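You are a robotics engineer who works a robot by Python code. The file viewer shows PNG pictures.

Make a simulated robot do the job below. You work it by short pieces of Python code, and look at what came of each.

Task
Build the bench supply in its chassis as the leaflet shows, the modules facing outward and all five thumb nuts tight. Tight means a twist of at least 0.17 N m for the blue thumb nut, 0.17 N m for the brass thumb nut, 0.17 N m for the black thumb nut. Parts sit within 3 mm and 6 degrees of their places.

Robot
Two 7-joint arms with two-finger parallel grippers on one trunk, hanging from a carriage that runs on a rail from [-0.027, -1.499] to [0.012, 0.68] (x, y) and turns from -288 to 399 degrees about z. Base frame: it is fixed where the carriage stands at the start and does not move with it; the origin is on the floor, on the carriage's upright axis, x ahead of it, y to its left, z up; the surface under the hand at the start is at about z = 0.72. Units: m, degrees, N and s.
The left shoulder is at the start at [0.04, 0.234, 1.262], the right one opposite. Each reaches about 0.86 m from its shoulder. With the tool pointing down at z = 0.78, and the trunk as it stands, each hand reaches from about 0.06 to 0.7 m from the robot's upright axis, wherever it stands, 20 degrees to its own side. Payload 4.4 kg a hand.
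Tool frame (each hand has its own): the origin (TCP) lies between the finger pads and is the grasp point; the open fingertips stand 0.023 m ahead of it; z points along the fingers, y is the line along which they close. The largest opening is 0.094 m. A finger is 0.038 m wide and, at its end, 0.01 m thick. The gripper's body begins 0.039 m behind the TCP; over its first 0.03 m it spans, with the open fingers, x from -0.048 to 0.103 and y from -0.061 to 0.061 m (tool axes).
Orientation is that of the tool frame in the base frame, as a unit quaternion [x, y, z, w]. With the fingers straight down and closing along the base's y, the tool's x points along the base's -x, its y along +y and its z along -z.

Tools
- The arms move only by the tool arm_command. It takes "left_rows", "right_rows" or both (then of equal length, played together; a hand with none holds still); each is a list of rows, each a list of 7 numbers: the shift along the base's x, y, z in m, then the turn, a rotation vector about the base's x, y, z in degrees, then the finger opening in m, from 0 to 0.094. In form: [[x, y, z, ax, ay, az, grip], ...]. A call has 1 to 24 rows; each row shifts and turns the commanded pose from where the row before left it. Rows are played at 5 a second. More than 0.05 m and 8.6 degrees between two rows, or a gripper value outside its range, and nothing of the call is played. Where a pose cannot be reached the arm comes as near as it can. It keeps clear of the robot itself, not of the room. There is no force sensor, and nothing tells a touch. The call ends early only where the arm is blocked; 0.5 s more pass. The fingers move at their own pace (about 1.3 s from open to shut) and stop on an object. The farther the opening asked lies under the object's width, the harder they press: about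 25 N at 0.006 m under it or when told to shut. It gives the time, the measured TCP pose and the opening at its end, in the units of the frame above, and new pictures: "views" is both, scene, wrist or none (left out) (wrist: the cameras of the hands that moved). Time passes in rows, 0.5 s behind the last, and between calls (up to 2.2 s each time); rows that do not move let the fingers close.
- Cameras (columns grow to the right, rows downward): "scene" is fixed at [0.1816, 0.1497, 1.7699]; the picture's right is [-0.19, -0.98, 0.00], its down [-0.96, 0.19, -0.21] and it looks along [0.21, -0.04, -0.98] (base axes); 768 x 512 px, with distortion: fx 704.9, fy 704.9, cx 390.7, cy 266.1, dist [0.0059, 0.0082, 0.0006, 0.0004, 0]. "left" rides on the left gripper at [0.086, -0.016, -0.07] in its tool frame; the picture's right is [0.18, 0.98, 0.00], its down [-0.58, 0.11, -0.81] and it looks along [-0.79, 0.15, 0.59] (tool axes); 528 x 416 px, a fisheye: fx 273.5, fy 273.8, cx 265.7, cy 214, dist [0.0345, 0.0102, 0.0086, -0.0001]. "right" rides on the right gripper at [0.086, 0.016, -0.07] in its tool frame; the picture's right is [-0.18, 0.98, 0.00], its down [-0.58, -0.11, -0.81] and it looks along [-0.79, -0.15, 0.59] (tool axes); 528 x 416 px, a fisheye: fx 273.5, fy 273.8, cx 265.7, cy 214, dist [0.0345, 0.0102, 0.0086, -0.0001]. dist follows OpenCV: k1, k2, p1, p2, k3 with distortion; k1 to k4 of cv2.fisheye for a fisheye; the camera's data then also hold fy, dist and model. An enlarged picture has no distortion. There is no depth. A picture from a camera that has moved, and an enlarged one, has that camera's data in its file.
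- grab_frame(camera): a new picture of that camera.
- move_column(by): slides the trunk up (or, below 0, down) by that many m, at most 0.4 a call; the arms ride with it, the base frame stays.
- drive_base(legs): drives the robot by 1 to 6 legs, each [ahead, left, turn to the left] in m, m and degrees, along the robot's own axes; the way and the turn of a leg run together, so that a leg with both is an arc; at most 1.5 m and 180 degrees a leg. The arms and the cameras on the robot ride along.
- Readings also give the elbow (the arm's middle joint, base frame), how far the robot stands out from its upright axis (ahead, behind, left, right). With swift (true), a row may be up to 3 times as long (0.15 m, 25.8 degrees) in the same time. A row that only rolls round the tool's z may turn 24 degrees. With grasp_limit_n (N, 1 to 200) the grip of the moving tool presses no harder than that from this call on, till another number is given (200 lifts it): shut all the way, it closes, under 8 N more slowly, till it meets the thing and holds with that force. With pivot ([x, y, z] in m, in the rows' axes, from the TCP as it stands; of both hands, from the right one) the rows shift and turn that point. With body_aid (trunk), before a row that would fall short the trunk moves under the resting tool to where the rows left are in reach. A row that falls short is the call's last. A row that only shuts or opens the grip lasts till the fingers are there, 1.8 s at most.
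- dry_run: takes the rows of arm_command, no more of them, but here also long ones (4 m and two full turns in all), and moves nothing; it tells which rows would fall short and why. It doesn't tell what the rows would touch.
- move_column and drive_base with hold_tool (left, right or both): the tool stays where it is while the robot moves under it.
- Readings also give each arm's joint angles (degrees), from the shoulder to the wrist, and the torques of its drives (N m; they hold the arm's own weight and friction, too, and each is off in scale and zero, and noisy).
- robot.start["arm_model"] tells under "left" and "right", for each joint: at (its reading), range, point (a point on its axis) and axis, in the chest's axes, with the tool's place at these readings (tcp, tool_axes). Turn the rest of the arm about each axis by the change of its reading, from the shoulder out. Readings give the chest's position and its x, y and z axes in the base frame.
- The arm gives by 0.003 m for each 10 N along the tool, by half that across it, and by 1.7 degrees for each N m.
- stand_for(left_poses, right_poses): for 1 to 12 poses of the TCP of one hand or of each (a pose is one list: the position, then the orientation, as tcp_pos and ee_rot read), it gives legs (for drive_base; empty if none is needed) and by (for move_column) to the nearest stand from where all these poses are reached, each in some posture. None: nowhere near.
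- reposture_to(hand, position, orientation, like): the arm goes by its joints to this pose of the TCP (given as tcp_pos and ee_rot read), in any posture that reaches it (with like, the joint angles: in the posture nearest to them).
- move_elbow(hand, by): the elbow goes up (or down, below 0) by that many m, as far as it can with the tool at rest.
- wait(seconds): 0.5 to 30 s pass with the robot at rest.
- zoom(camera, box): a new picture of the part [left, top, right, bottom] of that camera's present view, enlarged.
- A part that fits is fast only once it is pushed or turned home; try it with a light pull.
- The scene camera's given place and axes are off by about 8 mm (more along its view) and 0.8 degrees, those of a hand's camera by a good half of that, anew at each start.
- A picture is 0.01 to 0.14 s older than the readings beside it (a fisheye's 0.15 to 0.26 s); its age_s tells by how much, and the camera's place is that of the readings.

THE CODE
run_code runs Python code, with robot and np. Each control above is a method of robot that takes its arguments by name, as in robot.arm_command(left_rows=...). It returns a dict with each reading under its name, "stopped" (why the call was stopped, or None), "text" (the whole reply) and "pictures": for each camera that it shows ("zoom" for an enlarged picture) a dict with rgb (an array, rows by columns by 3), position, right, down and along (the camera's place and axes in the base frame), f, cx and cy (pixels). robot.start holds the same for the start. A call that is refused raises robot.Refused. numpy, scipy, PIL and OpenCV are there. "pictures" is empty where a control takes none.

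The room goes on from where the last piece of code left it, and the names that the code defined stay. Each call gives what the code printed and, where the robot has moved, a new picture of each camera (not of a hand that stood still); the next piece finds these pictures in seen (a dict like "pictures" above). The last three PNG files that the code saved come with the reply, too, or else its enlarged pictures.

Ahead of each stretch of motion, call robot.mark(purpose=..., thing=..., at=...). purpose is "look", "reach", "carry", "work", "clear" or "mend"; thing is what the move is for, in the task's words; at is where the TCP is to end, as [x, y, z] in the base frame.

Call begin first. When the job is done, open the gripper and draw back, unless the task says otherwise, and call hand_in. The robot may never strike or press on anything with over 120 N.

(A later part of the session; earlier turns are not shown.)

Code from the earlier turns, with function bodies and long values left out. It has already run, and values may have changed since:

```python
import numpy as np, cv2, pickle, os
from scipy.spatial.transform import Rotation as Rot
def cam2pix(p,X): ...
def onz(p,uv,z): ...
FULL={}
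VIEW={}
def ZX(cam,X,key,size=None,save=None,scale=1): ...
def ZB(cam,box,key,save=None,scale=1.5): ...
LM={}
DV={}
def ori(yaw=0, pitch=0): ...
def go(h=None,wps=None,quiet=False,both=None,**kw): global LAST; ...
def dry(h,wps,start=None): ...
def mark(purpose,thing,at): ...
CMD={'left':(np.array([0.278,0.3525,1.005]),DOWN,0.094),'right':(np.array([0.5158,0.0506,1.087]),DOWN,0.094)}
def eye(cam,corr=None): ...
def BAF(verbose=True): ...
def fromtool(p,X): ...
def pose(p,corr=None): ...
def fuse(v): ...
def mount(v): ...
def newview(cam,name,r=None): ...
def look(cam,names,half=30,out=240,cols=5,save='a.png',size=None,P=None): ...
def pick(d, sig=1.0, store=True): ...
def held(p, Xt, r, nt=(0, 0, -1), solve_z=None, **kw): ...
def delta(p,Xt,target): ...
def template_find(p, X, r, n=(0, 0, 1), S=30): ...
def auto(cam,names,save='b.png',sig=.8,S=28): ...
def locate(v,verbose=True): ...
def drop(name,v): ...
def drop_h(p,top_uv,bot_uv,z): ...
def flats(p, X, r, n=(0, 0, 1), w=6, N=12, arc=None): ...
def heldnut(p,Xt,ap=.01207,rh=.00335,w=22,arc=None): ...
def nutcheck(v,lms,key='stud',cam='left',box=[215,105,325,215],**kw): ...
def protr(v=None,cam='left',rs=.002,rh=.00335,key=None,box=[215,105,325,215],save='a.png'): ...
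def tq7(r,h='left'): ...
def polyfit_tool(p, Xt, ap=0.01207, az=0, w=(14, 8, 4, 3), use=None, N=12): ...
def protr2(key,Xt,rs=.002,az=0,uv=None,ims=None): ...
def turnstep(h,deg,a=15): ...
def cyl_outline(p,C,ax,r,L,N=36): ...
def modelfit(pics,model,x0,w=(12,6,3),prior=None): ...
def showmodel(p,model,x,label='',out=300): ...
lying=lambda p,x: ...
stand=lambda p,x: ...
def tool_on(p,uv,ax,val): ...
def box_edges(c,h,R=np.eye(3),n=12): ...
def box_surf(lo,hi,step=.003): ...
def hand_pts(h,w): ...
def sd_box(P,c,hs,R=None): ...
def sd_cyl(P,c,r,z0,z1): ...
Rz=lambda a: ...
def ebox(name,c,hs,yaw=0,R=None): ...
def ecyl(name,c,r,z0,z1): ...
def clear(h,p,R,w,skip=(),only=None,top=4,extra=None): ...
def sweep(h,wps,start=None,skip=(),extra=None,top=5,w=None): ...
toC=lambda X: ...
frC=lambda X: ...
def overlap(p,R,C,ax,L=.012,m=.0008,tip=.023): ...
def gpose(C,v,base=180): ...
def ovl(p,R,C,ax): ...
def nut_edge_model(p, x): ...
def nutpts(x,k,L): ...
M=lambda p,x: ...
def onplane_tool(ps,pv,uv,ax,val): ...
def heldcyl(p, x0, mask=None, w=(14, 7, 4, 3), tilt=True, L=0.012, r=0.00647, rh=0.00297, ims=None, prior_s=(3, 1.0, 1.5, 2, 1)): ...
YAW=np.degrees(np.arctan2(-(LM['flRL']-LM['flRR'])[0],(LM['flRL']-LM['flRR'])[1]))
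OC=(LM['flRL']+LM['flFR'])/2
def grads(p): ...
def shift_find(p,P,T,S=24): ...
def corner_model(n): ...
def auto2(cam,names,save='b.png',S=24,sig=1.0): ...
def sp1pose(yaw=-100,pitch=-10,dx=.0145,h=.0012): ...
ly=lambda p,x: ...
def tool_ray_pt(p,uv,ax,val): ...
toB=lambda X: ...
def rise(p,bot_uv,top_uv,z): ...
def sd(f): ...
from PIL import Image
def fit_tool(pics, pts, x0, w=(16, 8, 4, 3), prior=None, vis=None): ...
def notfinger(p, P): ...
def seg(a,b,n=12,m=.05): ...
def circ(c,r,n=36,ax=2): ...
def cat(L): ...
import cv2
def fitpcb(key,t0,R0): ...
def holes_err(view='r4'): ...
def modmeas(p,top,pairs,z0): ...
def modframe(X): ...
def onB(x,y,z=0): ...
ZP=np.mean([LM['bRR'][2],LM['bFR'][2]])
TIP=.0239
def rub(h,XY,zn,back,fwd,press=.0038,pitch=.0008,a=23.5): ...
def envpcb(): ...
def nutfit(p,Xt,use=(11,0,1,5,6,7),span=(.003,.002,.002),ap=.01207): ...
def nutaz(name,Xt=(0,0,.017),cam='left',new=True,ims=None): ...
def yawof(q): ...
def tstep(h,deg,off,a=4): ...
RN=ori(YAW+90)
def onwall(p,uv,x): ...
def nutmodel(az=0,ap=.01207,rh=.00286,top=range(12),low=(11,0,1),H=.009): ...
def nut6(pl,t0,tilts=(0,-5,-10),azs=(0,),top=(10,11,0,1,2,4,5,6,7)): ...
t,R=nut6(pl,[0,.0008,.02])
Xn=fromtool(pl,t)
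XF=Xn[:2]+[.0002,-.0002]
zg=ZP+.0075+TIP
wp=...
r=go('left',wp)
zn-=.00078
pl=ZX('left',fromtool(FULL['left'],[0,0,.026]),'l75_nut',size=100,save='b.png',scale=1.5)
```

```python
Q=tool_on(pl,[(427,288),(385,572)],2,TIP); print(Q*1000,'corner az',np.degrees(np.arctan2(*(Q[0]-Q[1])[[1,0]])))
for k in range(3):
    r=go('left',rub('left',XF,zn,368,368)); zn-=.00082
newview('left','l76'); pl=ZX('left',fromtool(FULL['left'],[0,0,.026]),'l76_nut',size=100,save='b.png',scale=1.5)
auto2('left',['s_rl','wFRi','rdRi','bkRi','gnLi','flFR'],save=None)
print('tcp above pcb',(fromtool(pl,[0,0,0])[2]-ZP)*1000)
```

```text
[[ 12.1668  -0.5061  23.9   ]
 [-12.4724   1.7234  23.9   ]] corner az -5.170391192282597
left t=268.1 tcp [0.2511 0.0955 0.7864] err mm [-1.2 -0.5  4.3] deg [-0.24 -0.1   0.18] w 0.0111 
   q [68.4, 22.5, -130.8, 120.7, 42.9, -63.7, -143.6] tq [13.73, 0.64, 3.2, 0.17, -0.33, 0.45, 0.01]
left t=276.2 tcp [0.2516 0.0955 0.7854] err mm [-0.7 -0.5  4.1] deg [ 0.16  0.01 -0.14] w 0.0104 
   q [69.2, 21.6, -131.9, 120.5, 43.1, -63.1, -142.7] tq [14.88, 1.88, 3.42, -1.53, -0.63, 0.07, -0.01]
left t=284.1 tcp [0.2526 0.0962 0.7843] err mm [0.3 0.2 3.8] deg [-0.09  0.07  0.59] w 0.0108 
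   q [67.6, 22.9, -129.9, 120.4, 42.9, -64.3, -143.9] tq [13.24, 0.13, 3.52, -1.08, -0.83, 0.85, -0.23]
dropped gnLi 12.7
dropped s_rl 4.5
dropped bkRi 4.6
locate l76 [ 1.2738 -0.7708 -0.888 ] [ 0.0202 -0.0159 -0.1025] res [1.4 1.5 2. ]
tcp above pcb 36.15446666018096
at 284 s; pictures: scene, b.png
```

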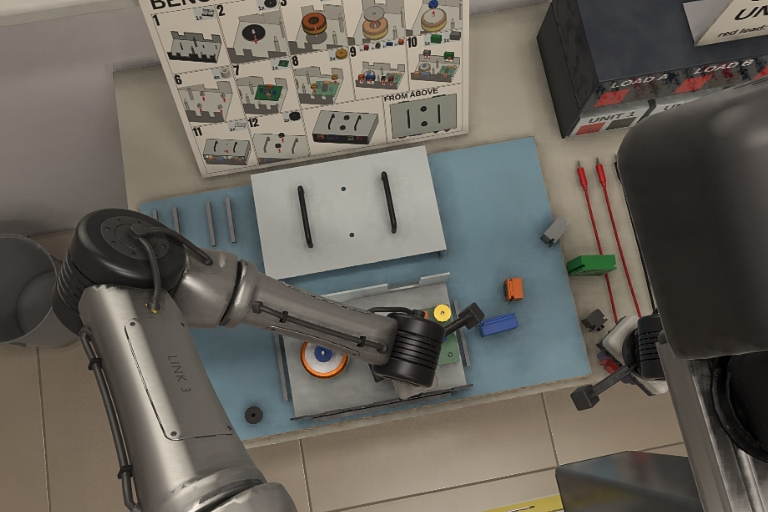

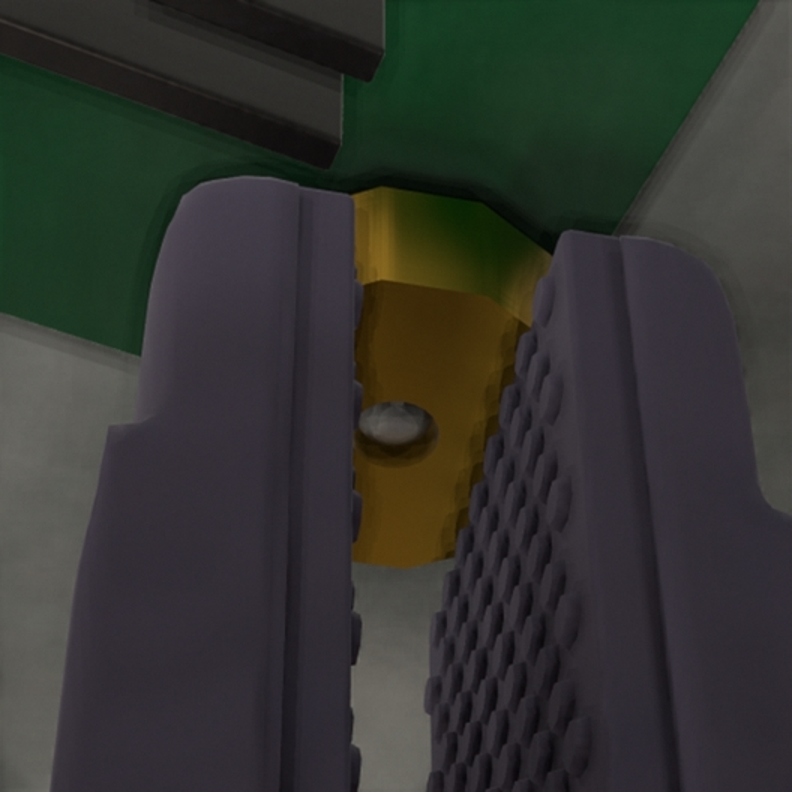

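```python
Q=tool_on(pl,[(383,280),(400,567),(485,295)],2,TIP); print(Q*1000,'corner az',np.degrees(np.arctan2(*(Q[0]-Q[1])[[1,0]])), (Q[0]+Q[1])*500)
Xc=fromtool(pl,(Q[0]+Q[1])/2); print(Xc,XF)
for o in (-.002,0,-.004):
  for w in (.029,.0225):
    print(o,w,[(y,)+clear('left',np.r_[Xn[:2],zg]+ori(y).apply([o,0,0]),ori(y),w,only=('conn','sink','cap1','cap2','post2','post2b','front'),top=1)[0][::2] for y in (-135,-150,-165,-180,-195,-225,-230,-235,-240,-255,-270,-280,-290)])
```

```text
[[ 12.2561  -3.2273  23.9   ]
 [-11.7838   2.6573  23.9   ]
 [ 12.3079   3.0519  23.9   ]] corner az -13.754646046431377 [ 0.2362 -0.285  23.9   ]
[0.2539 0.0949 0.7599] [0.2523 0.096 ]
-0.002 0.029 [(-135, 1.9, 'post2'), (-150, 2.1, 'post2b'), (-165, 4.1, 'sink'), (-180, 1.4, 'sink'), (-195, 3.1, 'post2b'), (-225, 3.2, 'post2'), (-230, 5.2, 'post2'), (-235, 5.7, 'cap1'), (-240, 3.8, 'cap1'), (-255, 2.7, 'cap1'), (-270, 6.2, 'cap1'), (-280, 5.0, 'sink'), (-290, 1.6, 'sink')]
-0.002 0.0225 [(-135, 3.9, 'post2'), (-150, 5.3, 'cap1'), (-165, 5.5, 'sink'), (-180, 4.1, 'sink'), (-195, 4.2, 'sink'), (-225, 3.1, 'post2'), (-230, 5.2, 'post2'), (-235, 6.2, 'cap1'), (-240, 5.1, 'cap1'), (-255, 5.9, 'cap1'), (-270, 8.9, 'sink'), (-280, 5.5, 'sink'), (-290, 2.8, 'sink')]
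0 0.029 [(-135, 0.2, 'post2'), (-150, 2.1, 'post2b'), (-165, 4.1, 'sink'), (-180, 1.4, 'sink'), (-195, 2.2, 'sink'), (-225, 5.2, 'post2'), (-230, 5.7, 'cap1'), (-235, 3.7, 'cap1'), (-240, 1.9, 'cap1'), (-255, 2.5, 'cap1'), (-270, 6.2, 'cap1'), (-280, 3.1, 'sink'), (-290, -0.3, 'sink')]
0 0.0225 [(-135, 2.7, 'post2b'), (-150, 3.6, 'cap1'), (-165, 5.5, 'sink'), (-180, 4.1, 'sink'), (-195, 2.2, 'sink'), (-225, 5.1, 'post2'), (-230, 5.8, 'cap1'), (-235, 4.3, 'cap1'), (-240, 3.5, 'cap1'), (-255, 5.8, 'cap1'), (-270, 6.9, 'sink'), (-280, 3.6, 'sink'), (-290, 1.7, 'sink')]
-0.004 0.029 [(-135, 3.1, 'cap1'), (-150, 2.2, 'post2b'), (-165, 4.1, 'sink'), (-180, 1.4, 'sink'), (-195, 3.1, 'post2b'), (-225, 1.2, 'post2'), (-230, 3.3, 'post2'), (-235, 5.0, 'post2'), (-240, 5.7, 'cap1'), (-255, 3.2, 'cap1'), (-270, 6.2, 'cap1'), (-280, 7.0, 'sink'), (-290, 3.5, 'sink')]
-0.004 0.0225 [(-135, 5.4, 'post2'), (-150, 5.4, 'post2b'), (-165, 5.5, 'sink'), (-180, 4.1, 'sink'), (-195, 6.2, 'sink'), (-225, 1.1, 'post2'), (-230, 3.2, 'post2'), (-235, 5.1, 'post2'), (-240, 6.6, 'post2'), (-255, 6.3, 'cap1'), (-270, 9.3, 'post2'), (-280, 7.5, 'sink'), (-290, 4.6, 'sink')]
at 284 s; pictures: none, as the robot has not moved
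```

```python
Rg=ori(-231); off=np.array([.0015,0,0]); pg=np.r_[XF,zg+.001]-Rg.apply(off)
r=go('left',[dict(p=np.r_[XF,zn+TIP+.0035],n=1),dict(spin=30.1,a=16),dict(g=.029,n=1),dict(p=pg,n=2),dict(n=1),dict(g=.012,n=1)])
f=nutaz('l77',Xt=(.0015,0,.0175)); off=np.r_[f['t'][:2],0]
for k in range(5):
    r=tstep('left',9,off); nutaz('l%d'%(78+k),Xt=f['t'])
    if tq7(r)<-.31: break
Image.fromarray(FULL['left']['rgb']).save('a.png')
```

```text
left t=286.8 tcp [0.2505 0.0971 0.7766] err mm [-0.9 -0.1 -3.4] deg [ 0.15  0.05 -0.18] w 0.0232 
   q [60.8, 26.9, -122.9, 119.2, 41.3, -68.8, -121.0] tq [15.47, 1.47, 6.17, 4.07, -0.06, 0.22, 0.07]
l77 nut [ 1.37  0.16 15.3 ] az tool -0.9 abs az mod30 9.7 res 0.04
9 tq7 0.0 w 0.0232 q7 -127.9 [ 0.06  0.1  -0.  ]
l78 nut [ 1.39  0.14 15.29] az tool -0.9 abs az mod30 0.8 res 0.04
9 tq7 -0.29 w 0.0232 q7 -134.5 [0.16 0.03 0.6 ]
l79 nut [ 1.37  0.14 15.31] az tool -0.8 abs az mod30 22.4 res 0.04
9 tq7 -0.19 w 0.0238 q7 -141.3 [ 0.09 -0.07  0.5 ]
l80 nut [ 1.49  0.15 15.54] az tool -5.4 abs az mod30 17.9 res 0.03
9 tq7 -0.12 w 0.0239 q7 -148.4 [ 0.33 -0.15  0.08]
l81 nut [ 1.23  0.2  15.89] az tool -15.5 abs az mod30 18.6 res 0.12
9 tq7 0.1 w 0.0236 q7 -155.9 [-0.25 -0.07 -0.16]
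l82 nut [ 1.2   0.08 15.68] az tool 4.0 abs az mod30 19.8 res 0.06
at 292 s; pictures: scene, left, a.png
```

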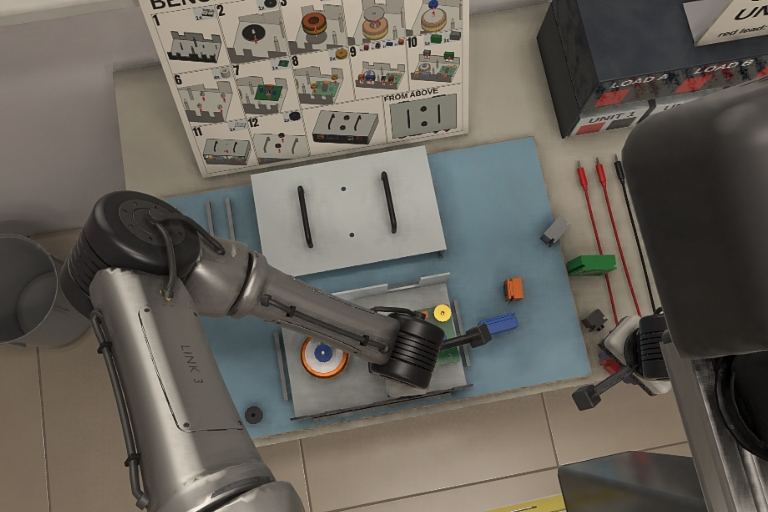

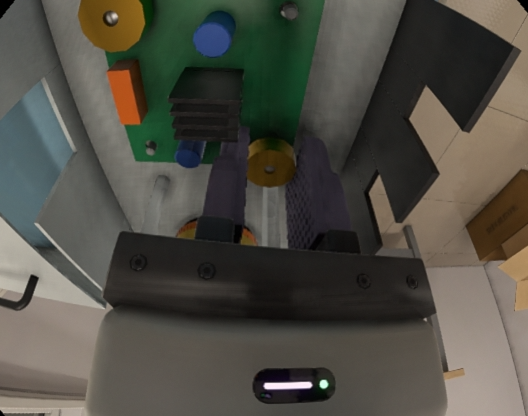

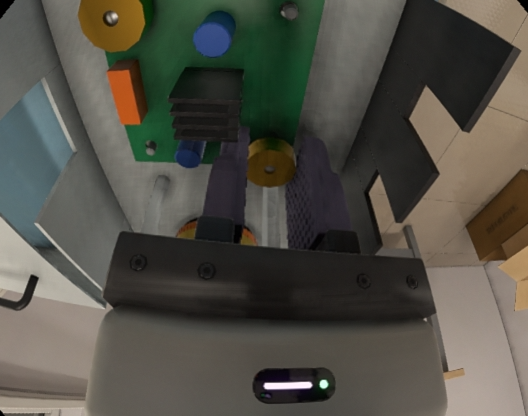

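```python
r=go('left',[dict(g=.029,n=1),dict(spin=34,off=off,keep=True,a=8.5),dict(g=.012,n=1)])
f=nutaz('l83',Xt=(.0013,0,.0157)); off=np.r_[f['t'][:2],0]
for k in range(2):
    r=tstep('left',7,off,a=3.5); nutaz('l%d'%(84+k),Xt=f['t'])
    if tq7(r)<-.31: break
Image.fromarray(FULL['left']['rgb']).save('a.png')
```

```text
left t=295.0 tcp [0.2513 0.0974 0.7767] err mm [-0.3  0.1 -3.3] deg [-0.2   0.12 -0.26] w 0.0226 
   q [63.1, 25.7, -125.9, 119.1, 41.4, -66.5, -129.8] tq [16.5, 1.43, 5.62, 3.33, -0.25, -0.19, 0.13]
l83 nut [ 1.9   0.09 15.27] az tool 7.9 abs az mod30 19.9 res 0.05
7 tq7 -0.4 w 0.0226 q7 -134.7 [-0.19  0.13  0.76]
l84 nut [ 1.57  0.13 15.22] az tool 5.5 abs az mod30 16.3 res 0.08
at 296 s; pictures: scene, left, a.png
```

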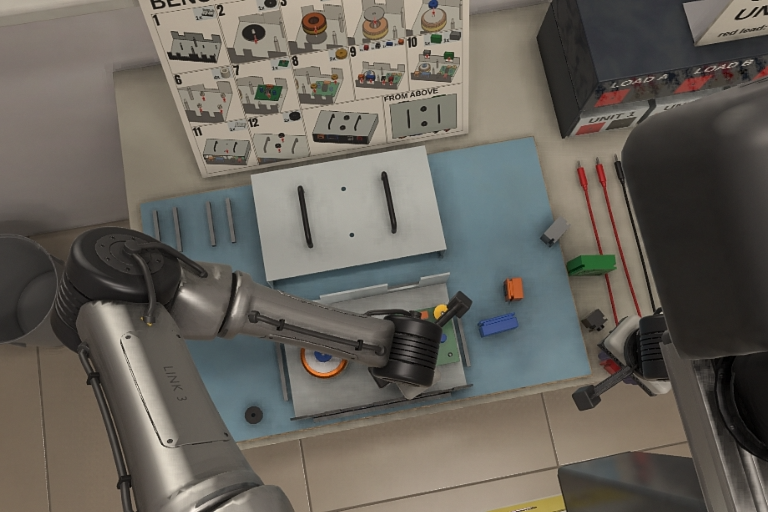

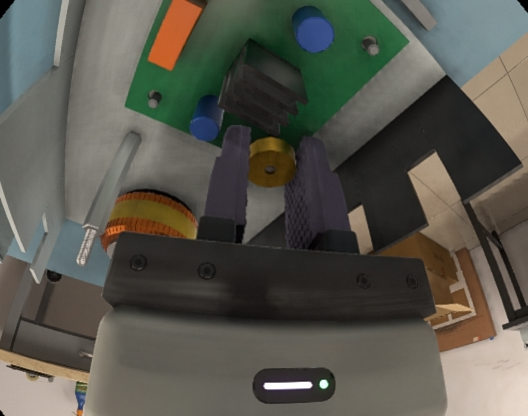

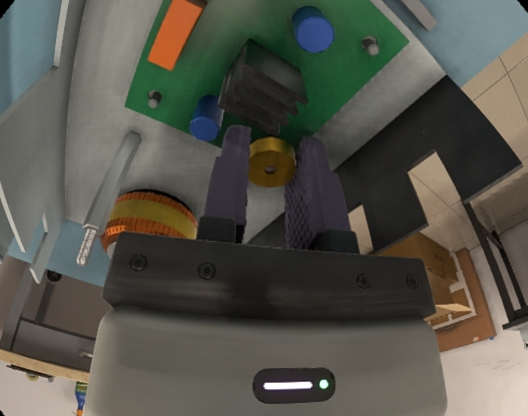

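```python
MOD={'red':(.024,.028),'black':(.024,.028),'blue':(.052,.028),'orange':(.030,.028),'grey':(.038,.028),'green':(.054,.048)}
def modboxes(W,H): return [((.0021,-W/2,-H),(.0051,W/2,0)),((-.0021,-W/2+.004,-H),(.0021,W/2-.004,0)),((-.0161,-W/2,-H),(-.0021,W/2,0))]
def modmodel(name,step=.0012):
    W,H=MOD[name]; w=W/2; n=w-.004
    O=[(.0051,-w),(.0051,w),(.0021,w),(.0021,n),(-.0021,n),(-.0021,w),(-.0161,w),(-.0161,-w),(-.0021,-w),(-.0021,-n),(.0021,-n),(.0021,-w)]; L=[]
    def sg(a,b):
        l=np.linalg.norm(np.subtract(b,a)); L.append(seg(a,b,max(3,int(l/step)),min(.25,.0008/l)))
    for i,q in enumerate(O):
        q2=O[(i+1)%12]; sg((*q,0),(*q2,0)); sg((*q,-H),(*q2,-H))
        if i not in (3,4,9,10): sg((*q,0),(*q,-H))
    return cat(L)
def hit(o,P,lo,hi,eps=1e-4):
    d=P-o; d[abs(d)<1e-12]=1e-12; a=(np.array(lo)+eps-o)/d; b=(np.array(hi)-eps-o)/d
    t0=np.minimum(a,b).max(1); t1=np.maximum(a,b).min(1); return (t0<t1)&(t0<.9995)&(t1>0)
def modvis(name,t,R,knob=None):
    def vis(p,P):
        e,Re=eye(p['cam']); o=(e-t)@R; Q=(P-t)@R; ok=notfinger(p,P)
        return ok
    return vis
def fitmod(pics,name,t0,R0,w=(20,10,5,3),prior=(3,3,3,3,3,3),save='a.png',knob=False,mask=None):
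    P,T=modmodel(name); e,Re=eye(pics[0]['cam']); o=(e-t0)@R0; ok=np.ones(len(P),bool); W,H=MOD[name]
    for lo,hi in modboxes(W,H): ok&=~hit(o,P,lo,hi)
    if knob:
        lo,hi=(.0051,-.007,-H/2-.007),(.0125,.007,-H/2+.007); ok&=~hit(o,P,lo,hi)&~hit(o,o+(P-o)*2+[.002,0,0],lo,hi)
    if mask is not None: ok&=mask(P)
    t,R,res,ims=fit_tool(pics,(P[ok],T[ok]),(t0,R0),w=w,prior=prior,vis=notfinger)
    if save: Image.fromarray(np.hstack([cv2.resize(i,(int(i.shape[1]*1000/i.shape[0]/max(1,len(ims)*.7)),int(1000/max(1,len(ims)*.7)))) for i in ims])).save(save)
    return t,R,res
RM0=np.array([[0,1,0],[1,0,0],[0,0,-1.]])   # face normal along tool +y, up along tool -z
def modprint(t,R,R0=RM0): print('module in tool',(t*1000).round(2),'rot',np.degrees(Rot.from_matrix(R@R0.T).as_rotvec()).round(2))
newview('right','r8'); p=ZB('right',[220,60,320,160],'r8_red',scale=2)
tM,RM,res=fitmod([p],'red',np.array([0,.0054,.038]),RM0,knob=True); modprint(tM,RM); print(res)
print('knob', (tool_on(p,[(660,452),(690,680)],1,tM[1]+.0051)-tM)*1000)
```

```text
module in tool [ 0.51  5.25 37.44] rot [-0.04  0.49  0.16]
0.3813714273640493
knob [[ -1.9458   5.1     33.3591]
 [-15.8498   5.1     30.5879]]
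at 296 s; pictures: a.png
```

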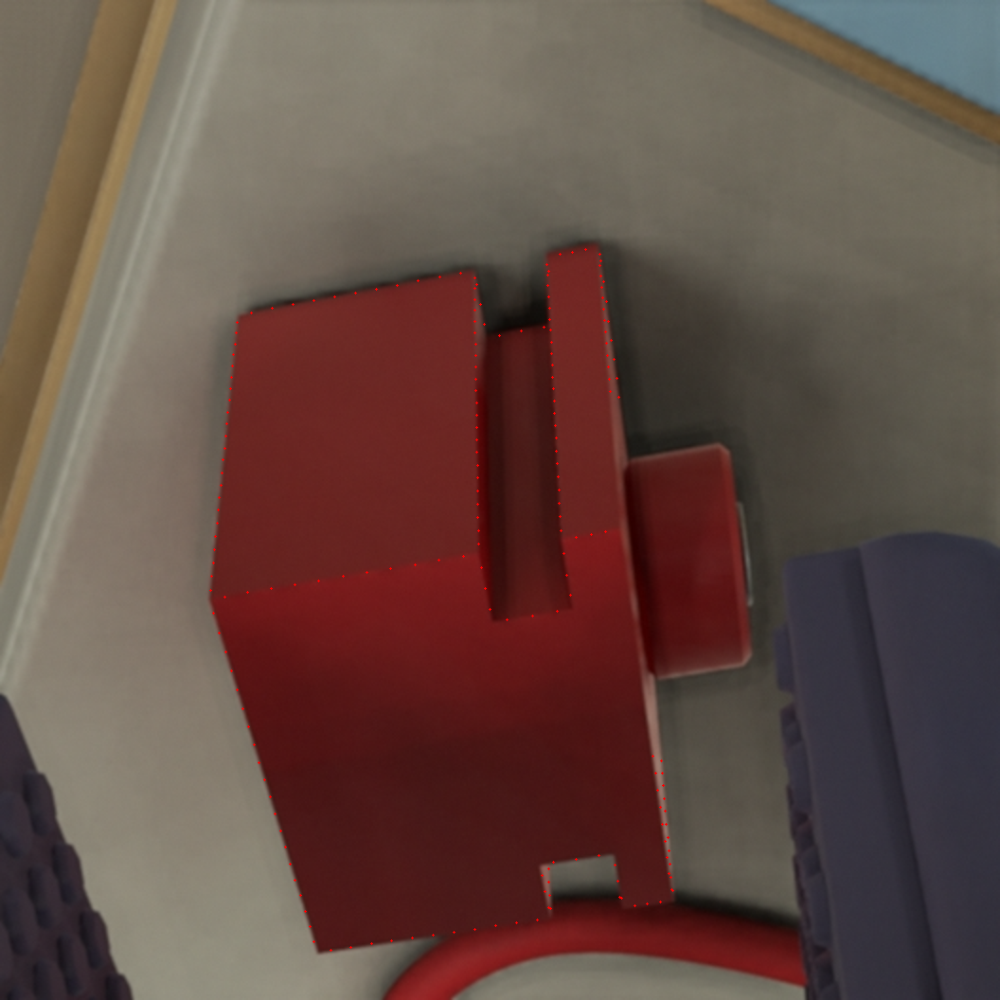

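```python
ecyl('nutFL',XF,.0125,ZP,ZP+.013)
th=np.linspace(0,2*np.pi,200)
for zc in (.013,.014,.015):
    U=cam2pix(p,((np.c_[0*th+.0055,.006*np.cos(th),-zc+.006*np.sin(th)]@RM.T+tM)-eye('right')[0])@eye('right')[1]); print(zc,U[U[:,1].argmin()].round(),U[U[:,1].argmax()].round())
p0=CMD['left'][0]; PARK=np.array([.335,.40,.865])
wl=[dict(g=.029,n=1),dict(d=[0,0,.04],n=1),dict(d=[0,0,.045],n=1),dict(p=[.275,.19,.875],R=ori(-190),g=.034),dict(p=[.315,.32,.87],R=ori(-125)),dict(p=PARK,R=ori(-75))]
pR,RR_,_=CMD['right']; tR=pR+RR_.apply([.0005,-.00025,.019])
wr=[dict(n=1),dict(p=tR,n=2),dict(n=1)]
sweep('left',wl,skip=('s_fl','nutFL'),top=6); dry('left',wl)
```

```text
0.013 [665. 500.] [693. 734.]
0.014 [665. 489.] [693. 723.]
0.015 [664. 479.] [692. 711.]
[(1.5, 'finger', 'cap1', 0), (8.4, 'finger', 'pcb', 0), (11.1, 'body', 'post2', 0), (12.4, 'finger', 'front', 0), (12.7, 'finger', 'post2', 0), (13.0, 'finger', 'post2b', 0)] rows 27
every row is in reach
at 296 s; pictures: scene
```

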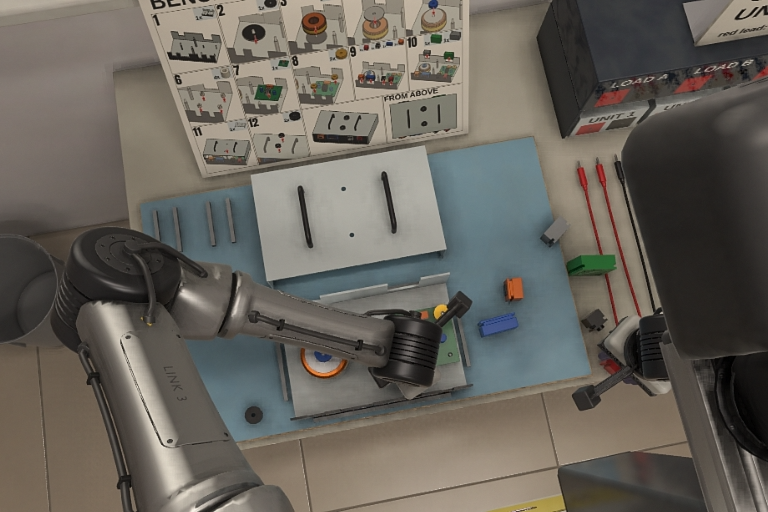

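```python
wl[0]['g']=.028
tR=pR+RR_.apply([.0005,-.00025,.021])
mark('clear','second brass thumb nut',PARK)
r=go(both={'left':wl[:3],'right':[dict(n=1),dict(p=tR,n=2)]})
mark('reach','red module',tR)
r=go(both={'left':wl[3:],'right':[dict(n=1),dict(g=.010,n=1)]})
newview('right','r9'); p=ZB('right',[215,70,325,180],'r9_red',scale=2)
tM,RM,res=fitmod([p],'red',np.array([0,.0055,.016]),RM0,knob=True); modprint(tM,RM); print(res)
a=ZB('scene',[270,265,480,425],'s_ch5',scale=2,save='b.png')
newview('left','l85')
```

```text
left t=297.1 tcp [0.2523 0.095  0.8605] err mm [ 0.4 -2.4 -4.5] deg [-0.09  0.06 -0.07] w 0.0287 
   q [72.7, 26.6, -123.5, 131.3, 49.2, -72.2, -132.8] tq [16.16, 0.8, 6.16, 3.0, 0.0, 0.23, 0.04]
right t=297.1 tcp [ 0.1934 -0.2057  0.7647] err mm [-0.3 -0.8  0.3] deg [0.   0.   0.19] w 0.0344 
   q [16.1, 51.9, -79.8, 127.3, 24.5, -78.9, 135.3] tq [5.56, 8.37, 2.73, 6.93, 0.04, 0.19, 0.04]
left t=302.3 tcp [0.3346 0.3979 0.8607] err mm [-0.4 -2.1 -4.3] deg [-0.36  0.28 -0.3 ] w 0.0346 
   q [59.2, 76.5, -99.7, 118.1, 62.5, -59.7, -25.4] tq [10.93, 8.02, 7.11, 1.54, 0.03, 0.03, 0.05]
right t=302.3 tcp [ 0.1939 -0.2054  0.7646] err mm [ 0.2 -0.5  0.2] deg [0.   0.   0.19] w 0.0203 
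   q [16.1, 51.7, -79.8, 126.9, 24.4, -78.6, 135.2] tq [6.11, 7.96, 2.84, 6.39, 0.2, 0.04, 0.03]
module in tool [-0.52  5.29 16.4 ] rot [-0.   0.6  0. ]
0.2559556156114773
at 302 s; pictures: scene, right, left, a.png, b.png
```

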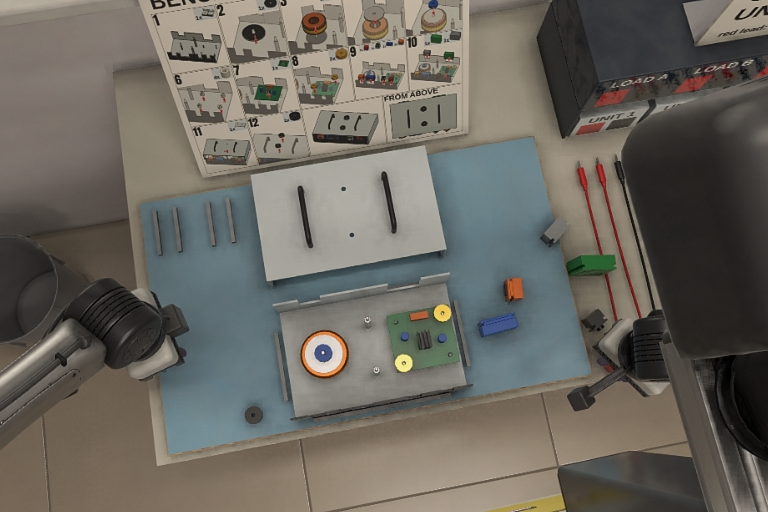

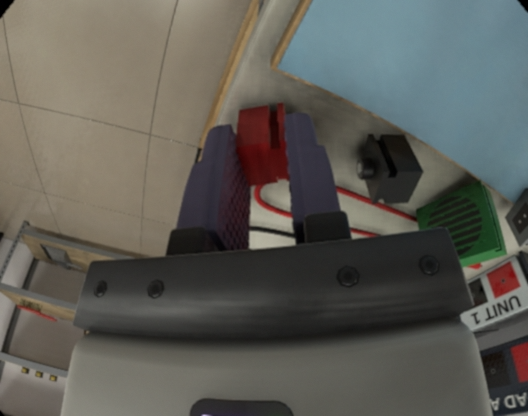

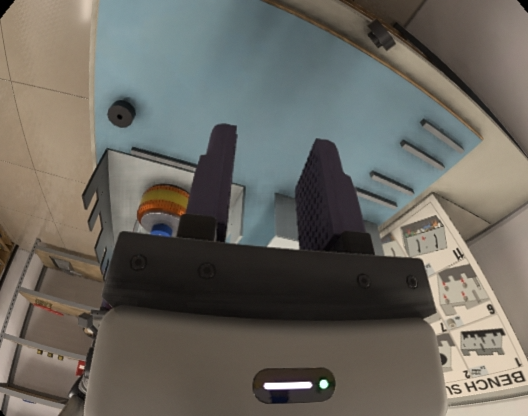

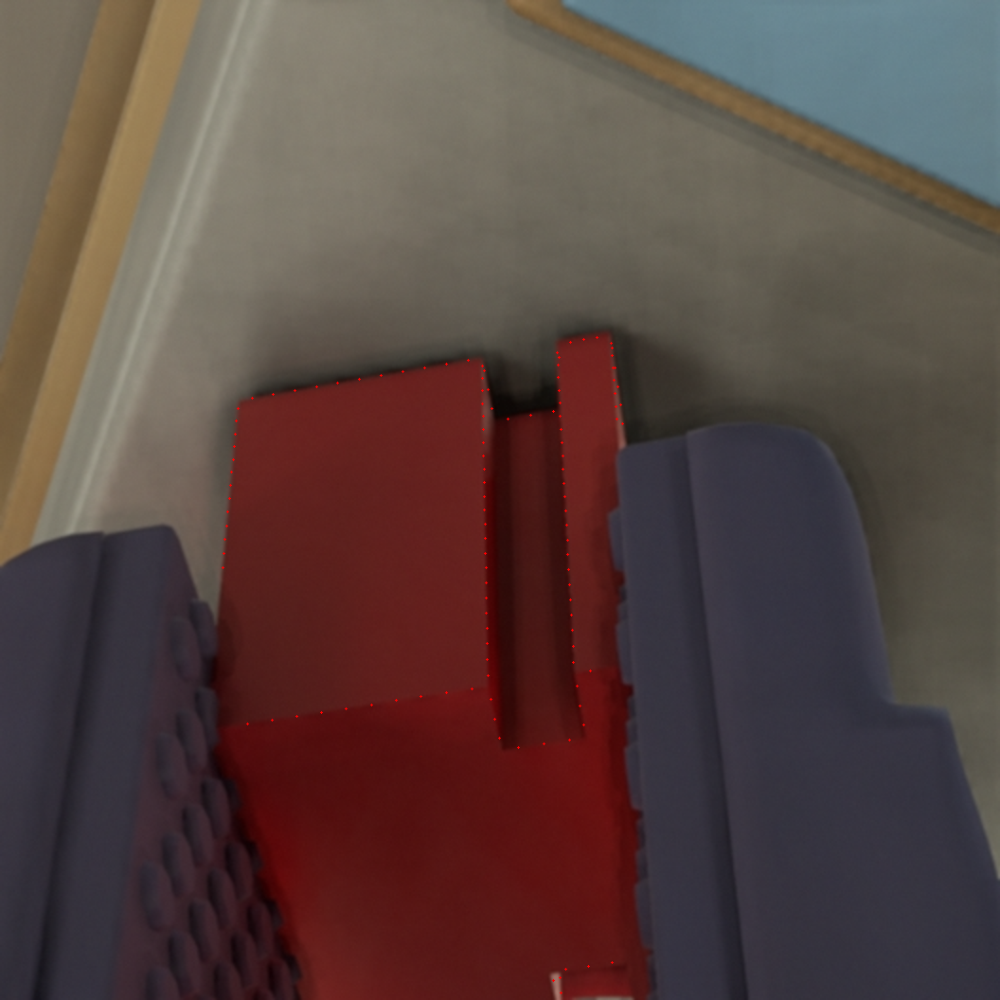

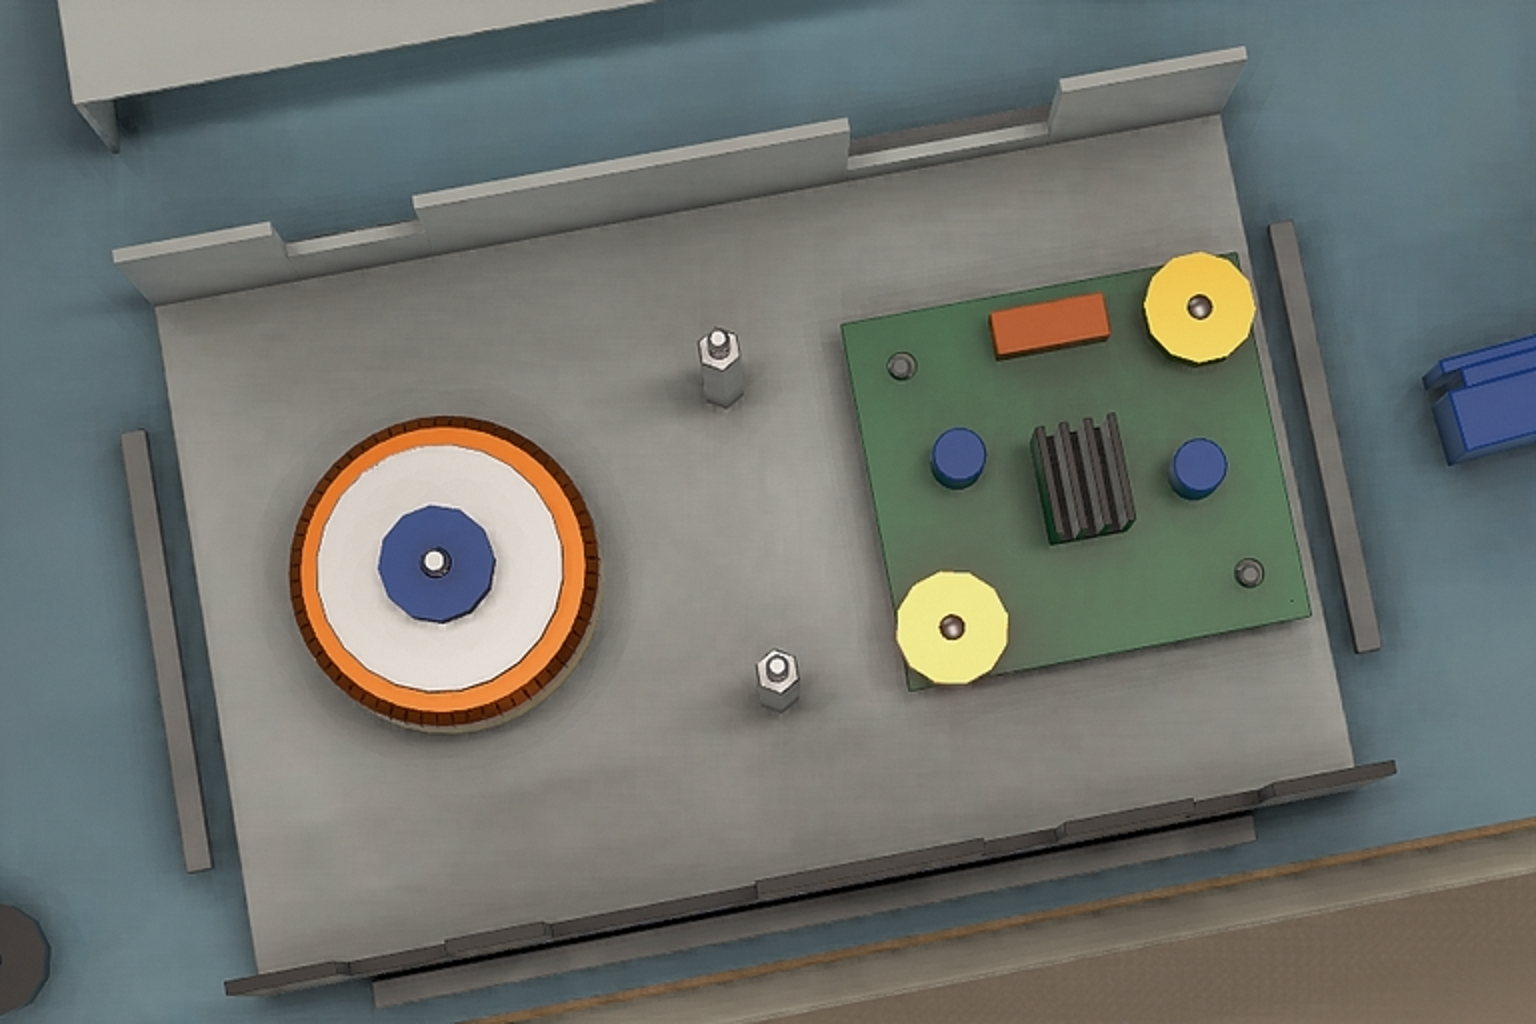

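```python
obs={'wRLi':(116,263),'gyLi':(273,236),'gyRi':(415,210),'gnLi':(849,132),'gnRi':(1062,94),'wRRi':(1247,61),'post1':(718,339),'post2':(778,665),'stud':(434,561),'wFRi':(1394,760),'wFRo':(1397,773),'s_fr':(1249,574),'s_rl':(902,366),'flRL':(156,306),'flRR':(1222,114)}
D=np.array([(onz(a,uv,LM[k][2])-LM[k])[:2] for k,uv in obs.items()]); Pc=np.array([toC(LM[k])[:2] for k in obs])
A=np.zeros((2*len(D),3)); A[0::2,0]=1; A[1::2,1]=1; A[0::2,2]=-Pc[:,1]; A[1::2,2]=Pc[:,0]; s=np.linalg.lstsq(A,D.ravel(),rcond=None)[0]; print('chassis shift',s[:2]*1000,np.degrees(s[2]),'res',np.std(A@s-D.ravel())*1000)
CSH=np.r_[s[:2],0]
ZW=.0632
for k,uv in {'orLi':(335,961),'orRi':(445,941),'buLi':(545,923),'buRi':(757,881),'bkLi':(983,839),'bkRi':(1063,823),'rdLi':(1193,799),'rdRi':(1272,783)}.items(): print(k,(toC(onz(a,uv,OC[2]+ZW)-CSH)*1000).round(1),end=' ')
NOTCH={'red':(-.0783,-.0898),'black':(-.0783,-.0450),'blue':(-.0783,.0347),'orange':(-.0783,.0895),'grey':(.0784,.07475),'green':(.0784,-.0598)}
def modtarget(name,t,R,gap):
    # hand pose that puts the held module's bottom gap above the wall top
    x,y=NOTCH[name]; X=frC([x,y,ZW+MOD[name][1]+gap])+CSH; Rm=Rz(YAW+(180 if x<0 else 0)); Rh=Rot.from_matrix(Rm@R.T)
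    return X-Rh.apply(t),Rh
HP,HRot=modtarget('red',tM,RM,.004); print('\n',HP,HRot.as_euler('xyz',degrees=True))
def modload(name,t,R): return np.vstack([box_surf(np.array(lo),np.array(hi)) for lo,hi in modboxes(*MOD[name])])@R.T+t
p0=CMD['right'][0]
wp=[dict(d=[0,0,.035],n=1),dict(p=[p0[0]+.004,p0[1]+.02,.835],R=ori(-49),n=1),dict(p=[.215,-.08,.862],R=ori(20)),dict(p=[HP[0],HP[1]-.015,.868],R=ori(81)),dict(p=HP+[0,0,.012],R=HRot,n=1),dict(p=HP,n=1),dict(n=2)]
sweep('right',wp,extra=modload('red',tM,RM),w=.0203,skip=('table','mat','wood'),top=5); dry('right',wp)
```

```text
chassis shift [ 0.3781 -0.6196] 0.015408592632995396 res 0.18959976733891004
orLi [-77.  101.4  63.2] orRi [-77.1  78.2  63.2] buLi [-77.3  57.1  63.2] buRi [-76.9  12.   63.2] bkLi [-77.1 -36.2  63.2] bkRi [-76.9 -53.4  63.2] rdLi [-77.  -81.3  63.2] rdRi [-76.8 -98.4  63.2] 
 [0.2085 0.0456 0.8451] [-179.9994    0.5963  -91.0981]
[(5.5, 'load', 'front', 20), (26.0, 'finger', 'front', 20), (54.8, 'load', 'sink', 20), (55.0, 'load', 'nutFL', 20), (57.0, 'load', 'pcb', 20)] rows 23
every row is in reach
at 302 s; pictures: scene
```

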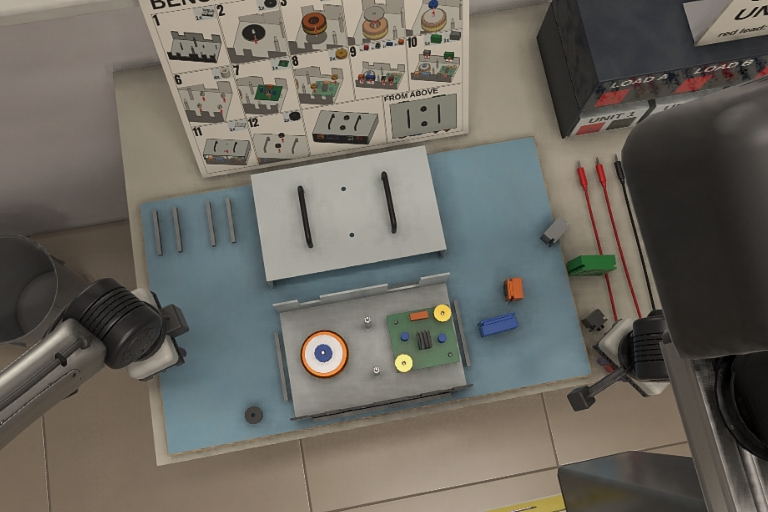

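```python
NOTCH['orange']=(-.0783,.0898); NOTCH['black']=(-.0783,-.0449); NOTCH['blue']=(-.0783,.0347)
HRot=ori(YAW+90); HP=frC([*NOTCH['red'],ZW+.028+.004])+CSH-HRot.apply(tM+[.0002,0,0])
wp[-4]['p']=[HP[0],HP[1]-.015,.868]; wp[-3].update(p=HP+[0,0,.012],R=HRot); wp[-2]['p']=HP
mark('carry','red module',HP)
r=go('right',wp)
newview('right','r10'); p=ZB('right',[215,60,325,170],'r10_red',scale=2,save='b.png')
tM,RM,res=fitmod([p],'red',tM,RM0,knob=True,save=None); modprint(tM,RM); print(res)
Image.fromarray(FULL['right']['rgb']).resize((1056,832),Image.LANCZOS).save('c.png')
```

```text
right t=307.2 tcp [0.2078 0.0455 0.8452] err mm [-0.7 -0.5  0.1] deg [-0.16  0.16 -0.04] w 0.0203 
   q [53.8, 7.3, -108.5, 118.2, 48.1, -89.3, 28.4] tq [13.26, -3.33, 6.08, 5.56, 0.12, -0.04, 0.08]
module in tool [-0.71  5.29 16.66] rot [ 0.13  0.67 -0.  ]
0.21265679767272905
at 307 s; pictures: scene, right, b.png, c.png
```

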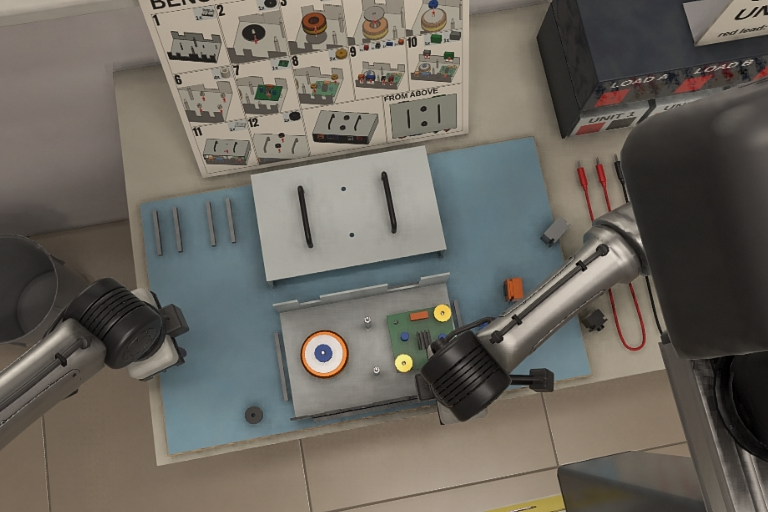

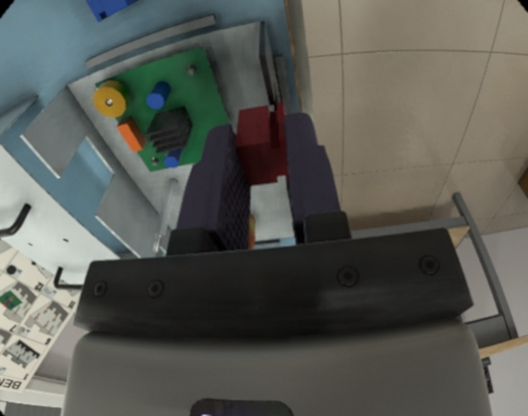

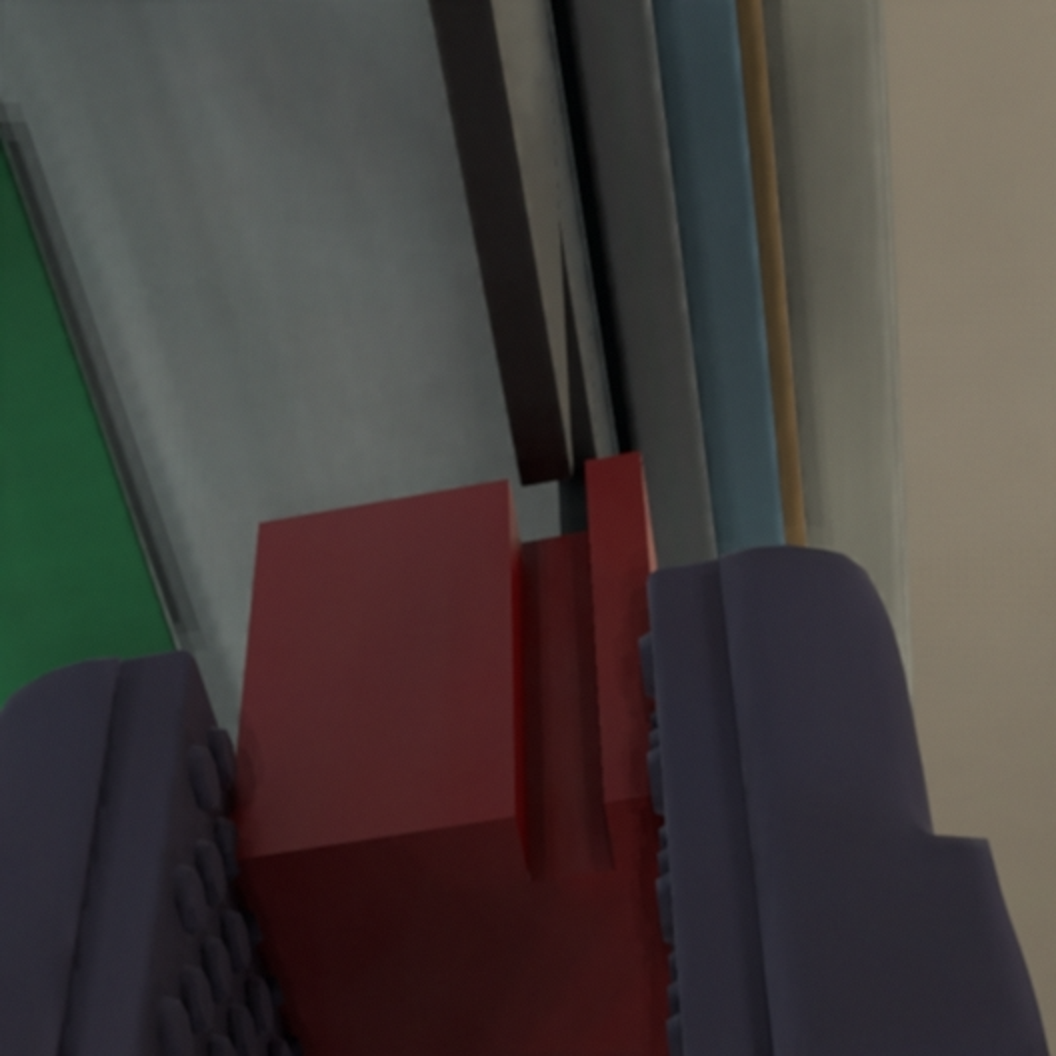

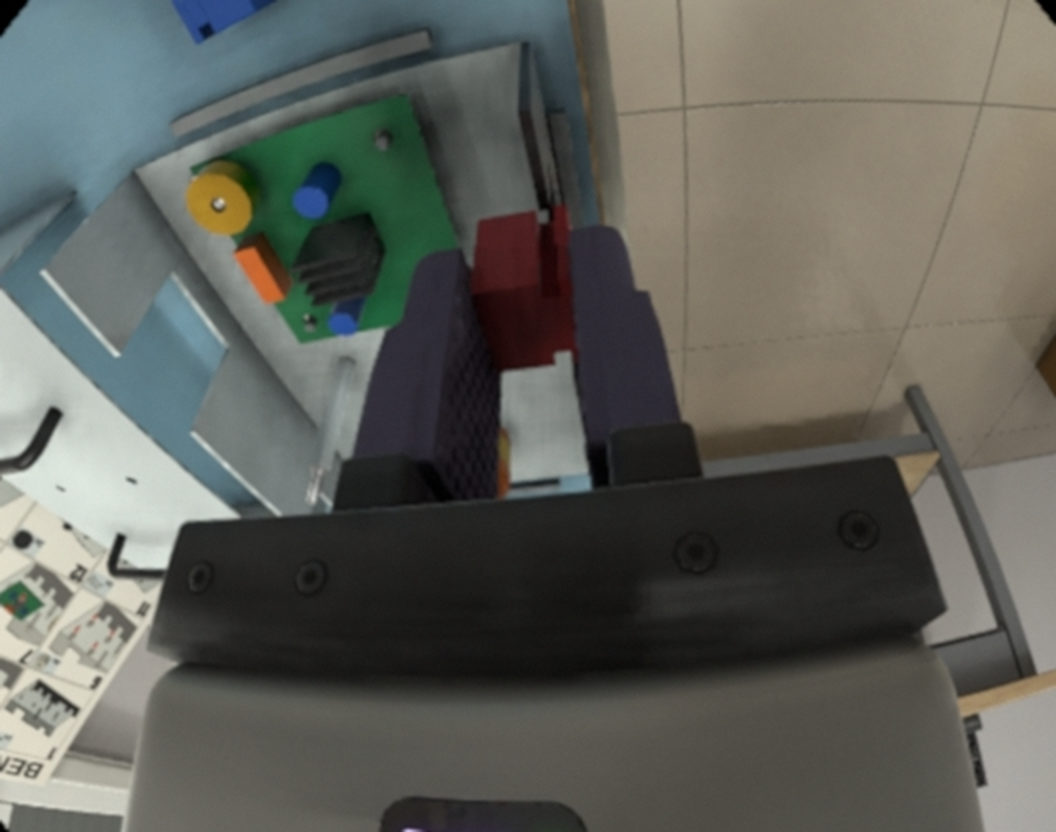

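```python
DV['r10']=np.r_[-CSH,0,0,0]
res=look('right',['rdRi','wFRi','flFR','flRR','wRRi','gnRi','gnLi','s_fr','s_rl','bFR'],half=30,out=300,cols=5)
```

```text
at 307 s; pictures: a.png
```

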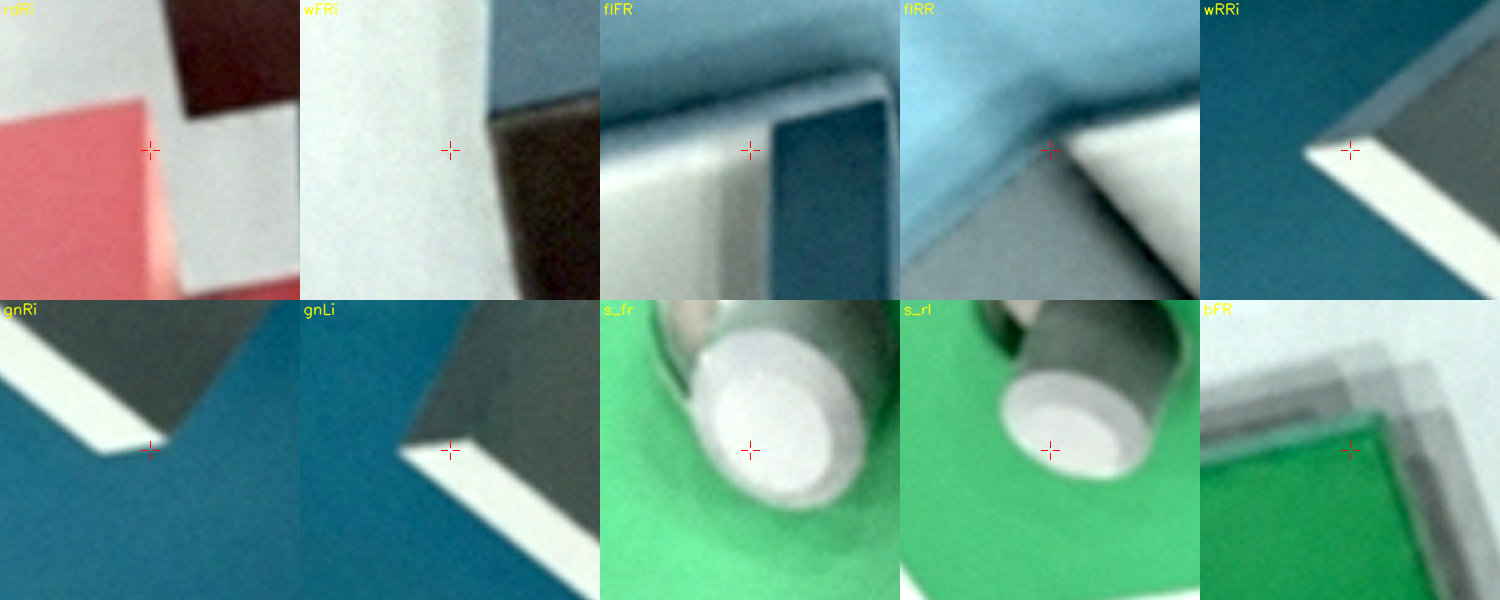

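```python
pick({'rdRi':(186,121),'wFRi':(487,120),'flFR':(772,126),'flRR':(1066,142),'wRRi':(1371,135),'gnRi':(172,440),'gnLi':(471,438),'s_fr':(772,429),'s_rl':(1069,436),'bFR':(1380,425)})
def tochassis(v):
    V=VIEW[v]
    if V.get('ch'): return
    V['ch']=True; V['raw']=(V['raw'][0]-CSH,V['raw'][1]); V['tool']=(V['tool'][0]-CSH,V['tool'][1]); fuse(v)
tochassis('r10'); locate('r10')
def moderr(name,t,R,p=None):
    p=p or FULL['right']; W,H=MOD[name]; x,y=NOTCH[name]; out=[]
    for q in ([0,W/2-.004,-H],[0,-W/2+.004,-H],[0,0,0]): out.append(toC(fromtool(p,t+R@q)))
    b=(out[0]+out[1])/2; d=out[0]-out[1]; d*=np.sign(d[1])
    e=np.array([b[0]-x,b[1]-y,b[2]-ZW]); yaw=np.degrees(np.arctan2(-d[0],d[1])); roll=np.degrees(np.arctan2(d[2],d[1]))
    print(name,'bottom-notch',(e*1000).round(2),'yaw',round(yaw,2),'roll',round(roll,2),'top',((out[2]-[x,y,ZW])*1000).round(2)); return e,yaw,roll
moderr('red',tM,RM)
BAF(False); print(eye('right')[0]); tM,RM,res=fitmod([p],'red',tM,RM0,knob=True,save=None); modprint(tM,RM); e,yw,rl=moderr('red',tM,RM)
print(fromtool(p,[0,0,0])+CSH-CMD['right'][0])
```

```text
locate r10 [0.6111 0.1991 0.2553] [-0.024  -0.0419  0.0064] res [0.1 0.3 0.6 0.3 0.3 0.5 0.2 0.3 0.4 0.9]
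red bottom-notch [-0.37  0.53  3.65] yaw -0.05 roll -0.79 top [-0.36  0.92 31.65]
[ 0.0787  0.0143 -0.0692]
module in tool [-0.56  5.31 16.49] rot [0.12 0.67 0.01]
red bottom-notch [-0.6   0.46  3.88] yaw -0.05 roll -0.79 top [-0.58  0.85 31.88]
[-0.0005  0.0006 -0.    ]
at 307 s; pictures: none, as the robot has not moved
```

```python
def checkin(name,view,lms,t,R,box=[215,60,325,170],knob=False,R0=RM0):
    newview('right',view); tochassis(view); p=ZB('right',box,view+'_m',scale=2)
    t,R,res=fitmod([p],name,t,R,knob=knob,save='a.png',w=(12,6,4,3)); modprint(t,R,R0); print('res',round(res,2))
    auto2('right',lms,save=None); moderr(name,t,R); return t,R
mark('carry','red module',CMD['right'][0]+[.0005,-.0005,-.032])
r=go('right',[dict(d=[.0005,-.00055,-.002],n=1),dict(d=[0,0,-.005],n=2),dict(n=1)])
t2,R2=checkin('red','r11',['wFRi','flFR','flRR','wRRi','gnRi','gnLi'],tM,RM,knob=True)
```

```text
right t=308.3 tcp [0.2082 0.0457 0.839 ] err mm [-0.8  0.3  0.9] deg [-0.08  0.24 -0.2 ] w 0.0203 
   q [53.4, 7.6, -109.0, 117.4, 47.4, -88.5, 27.9] tq [13.13, -3.88, 6.05, 5.26, 0.28, -0.17, -0.05]
module in tool [-0.31  5.35 16.14] rot [ 0.    0.55 -0.11]
res 0.22
dropped flRR 8.9
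locate r11 [ 0.6039 -0.3353 -0.8746] [ 0.0282  0.0094 -0.0258] res [1.3 0.9 0.3 0.3 0.7]
red bottom-notch [ 0.15 -0.59 -2.2 ] yaw 0.02 roll -0.64 top [ 0.25 -0.27 25.8 ]
at 308 s; pictures: scene, right, a.png
```

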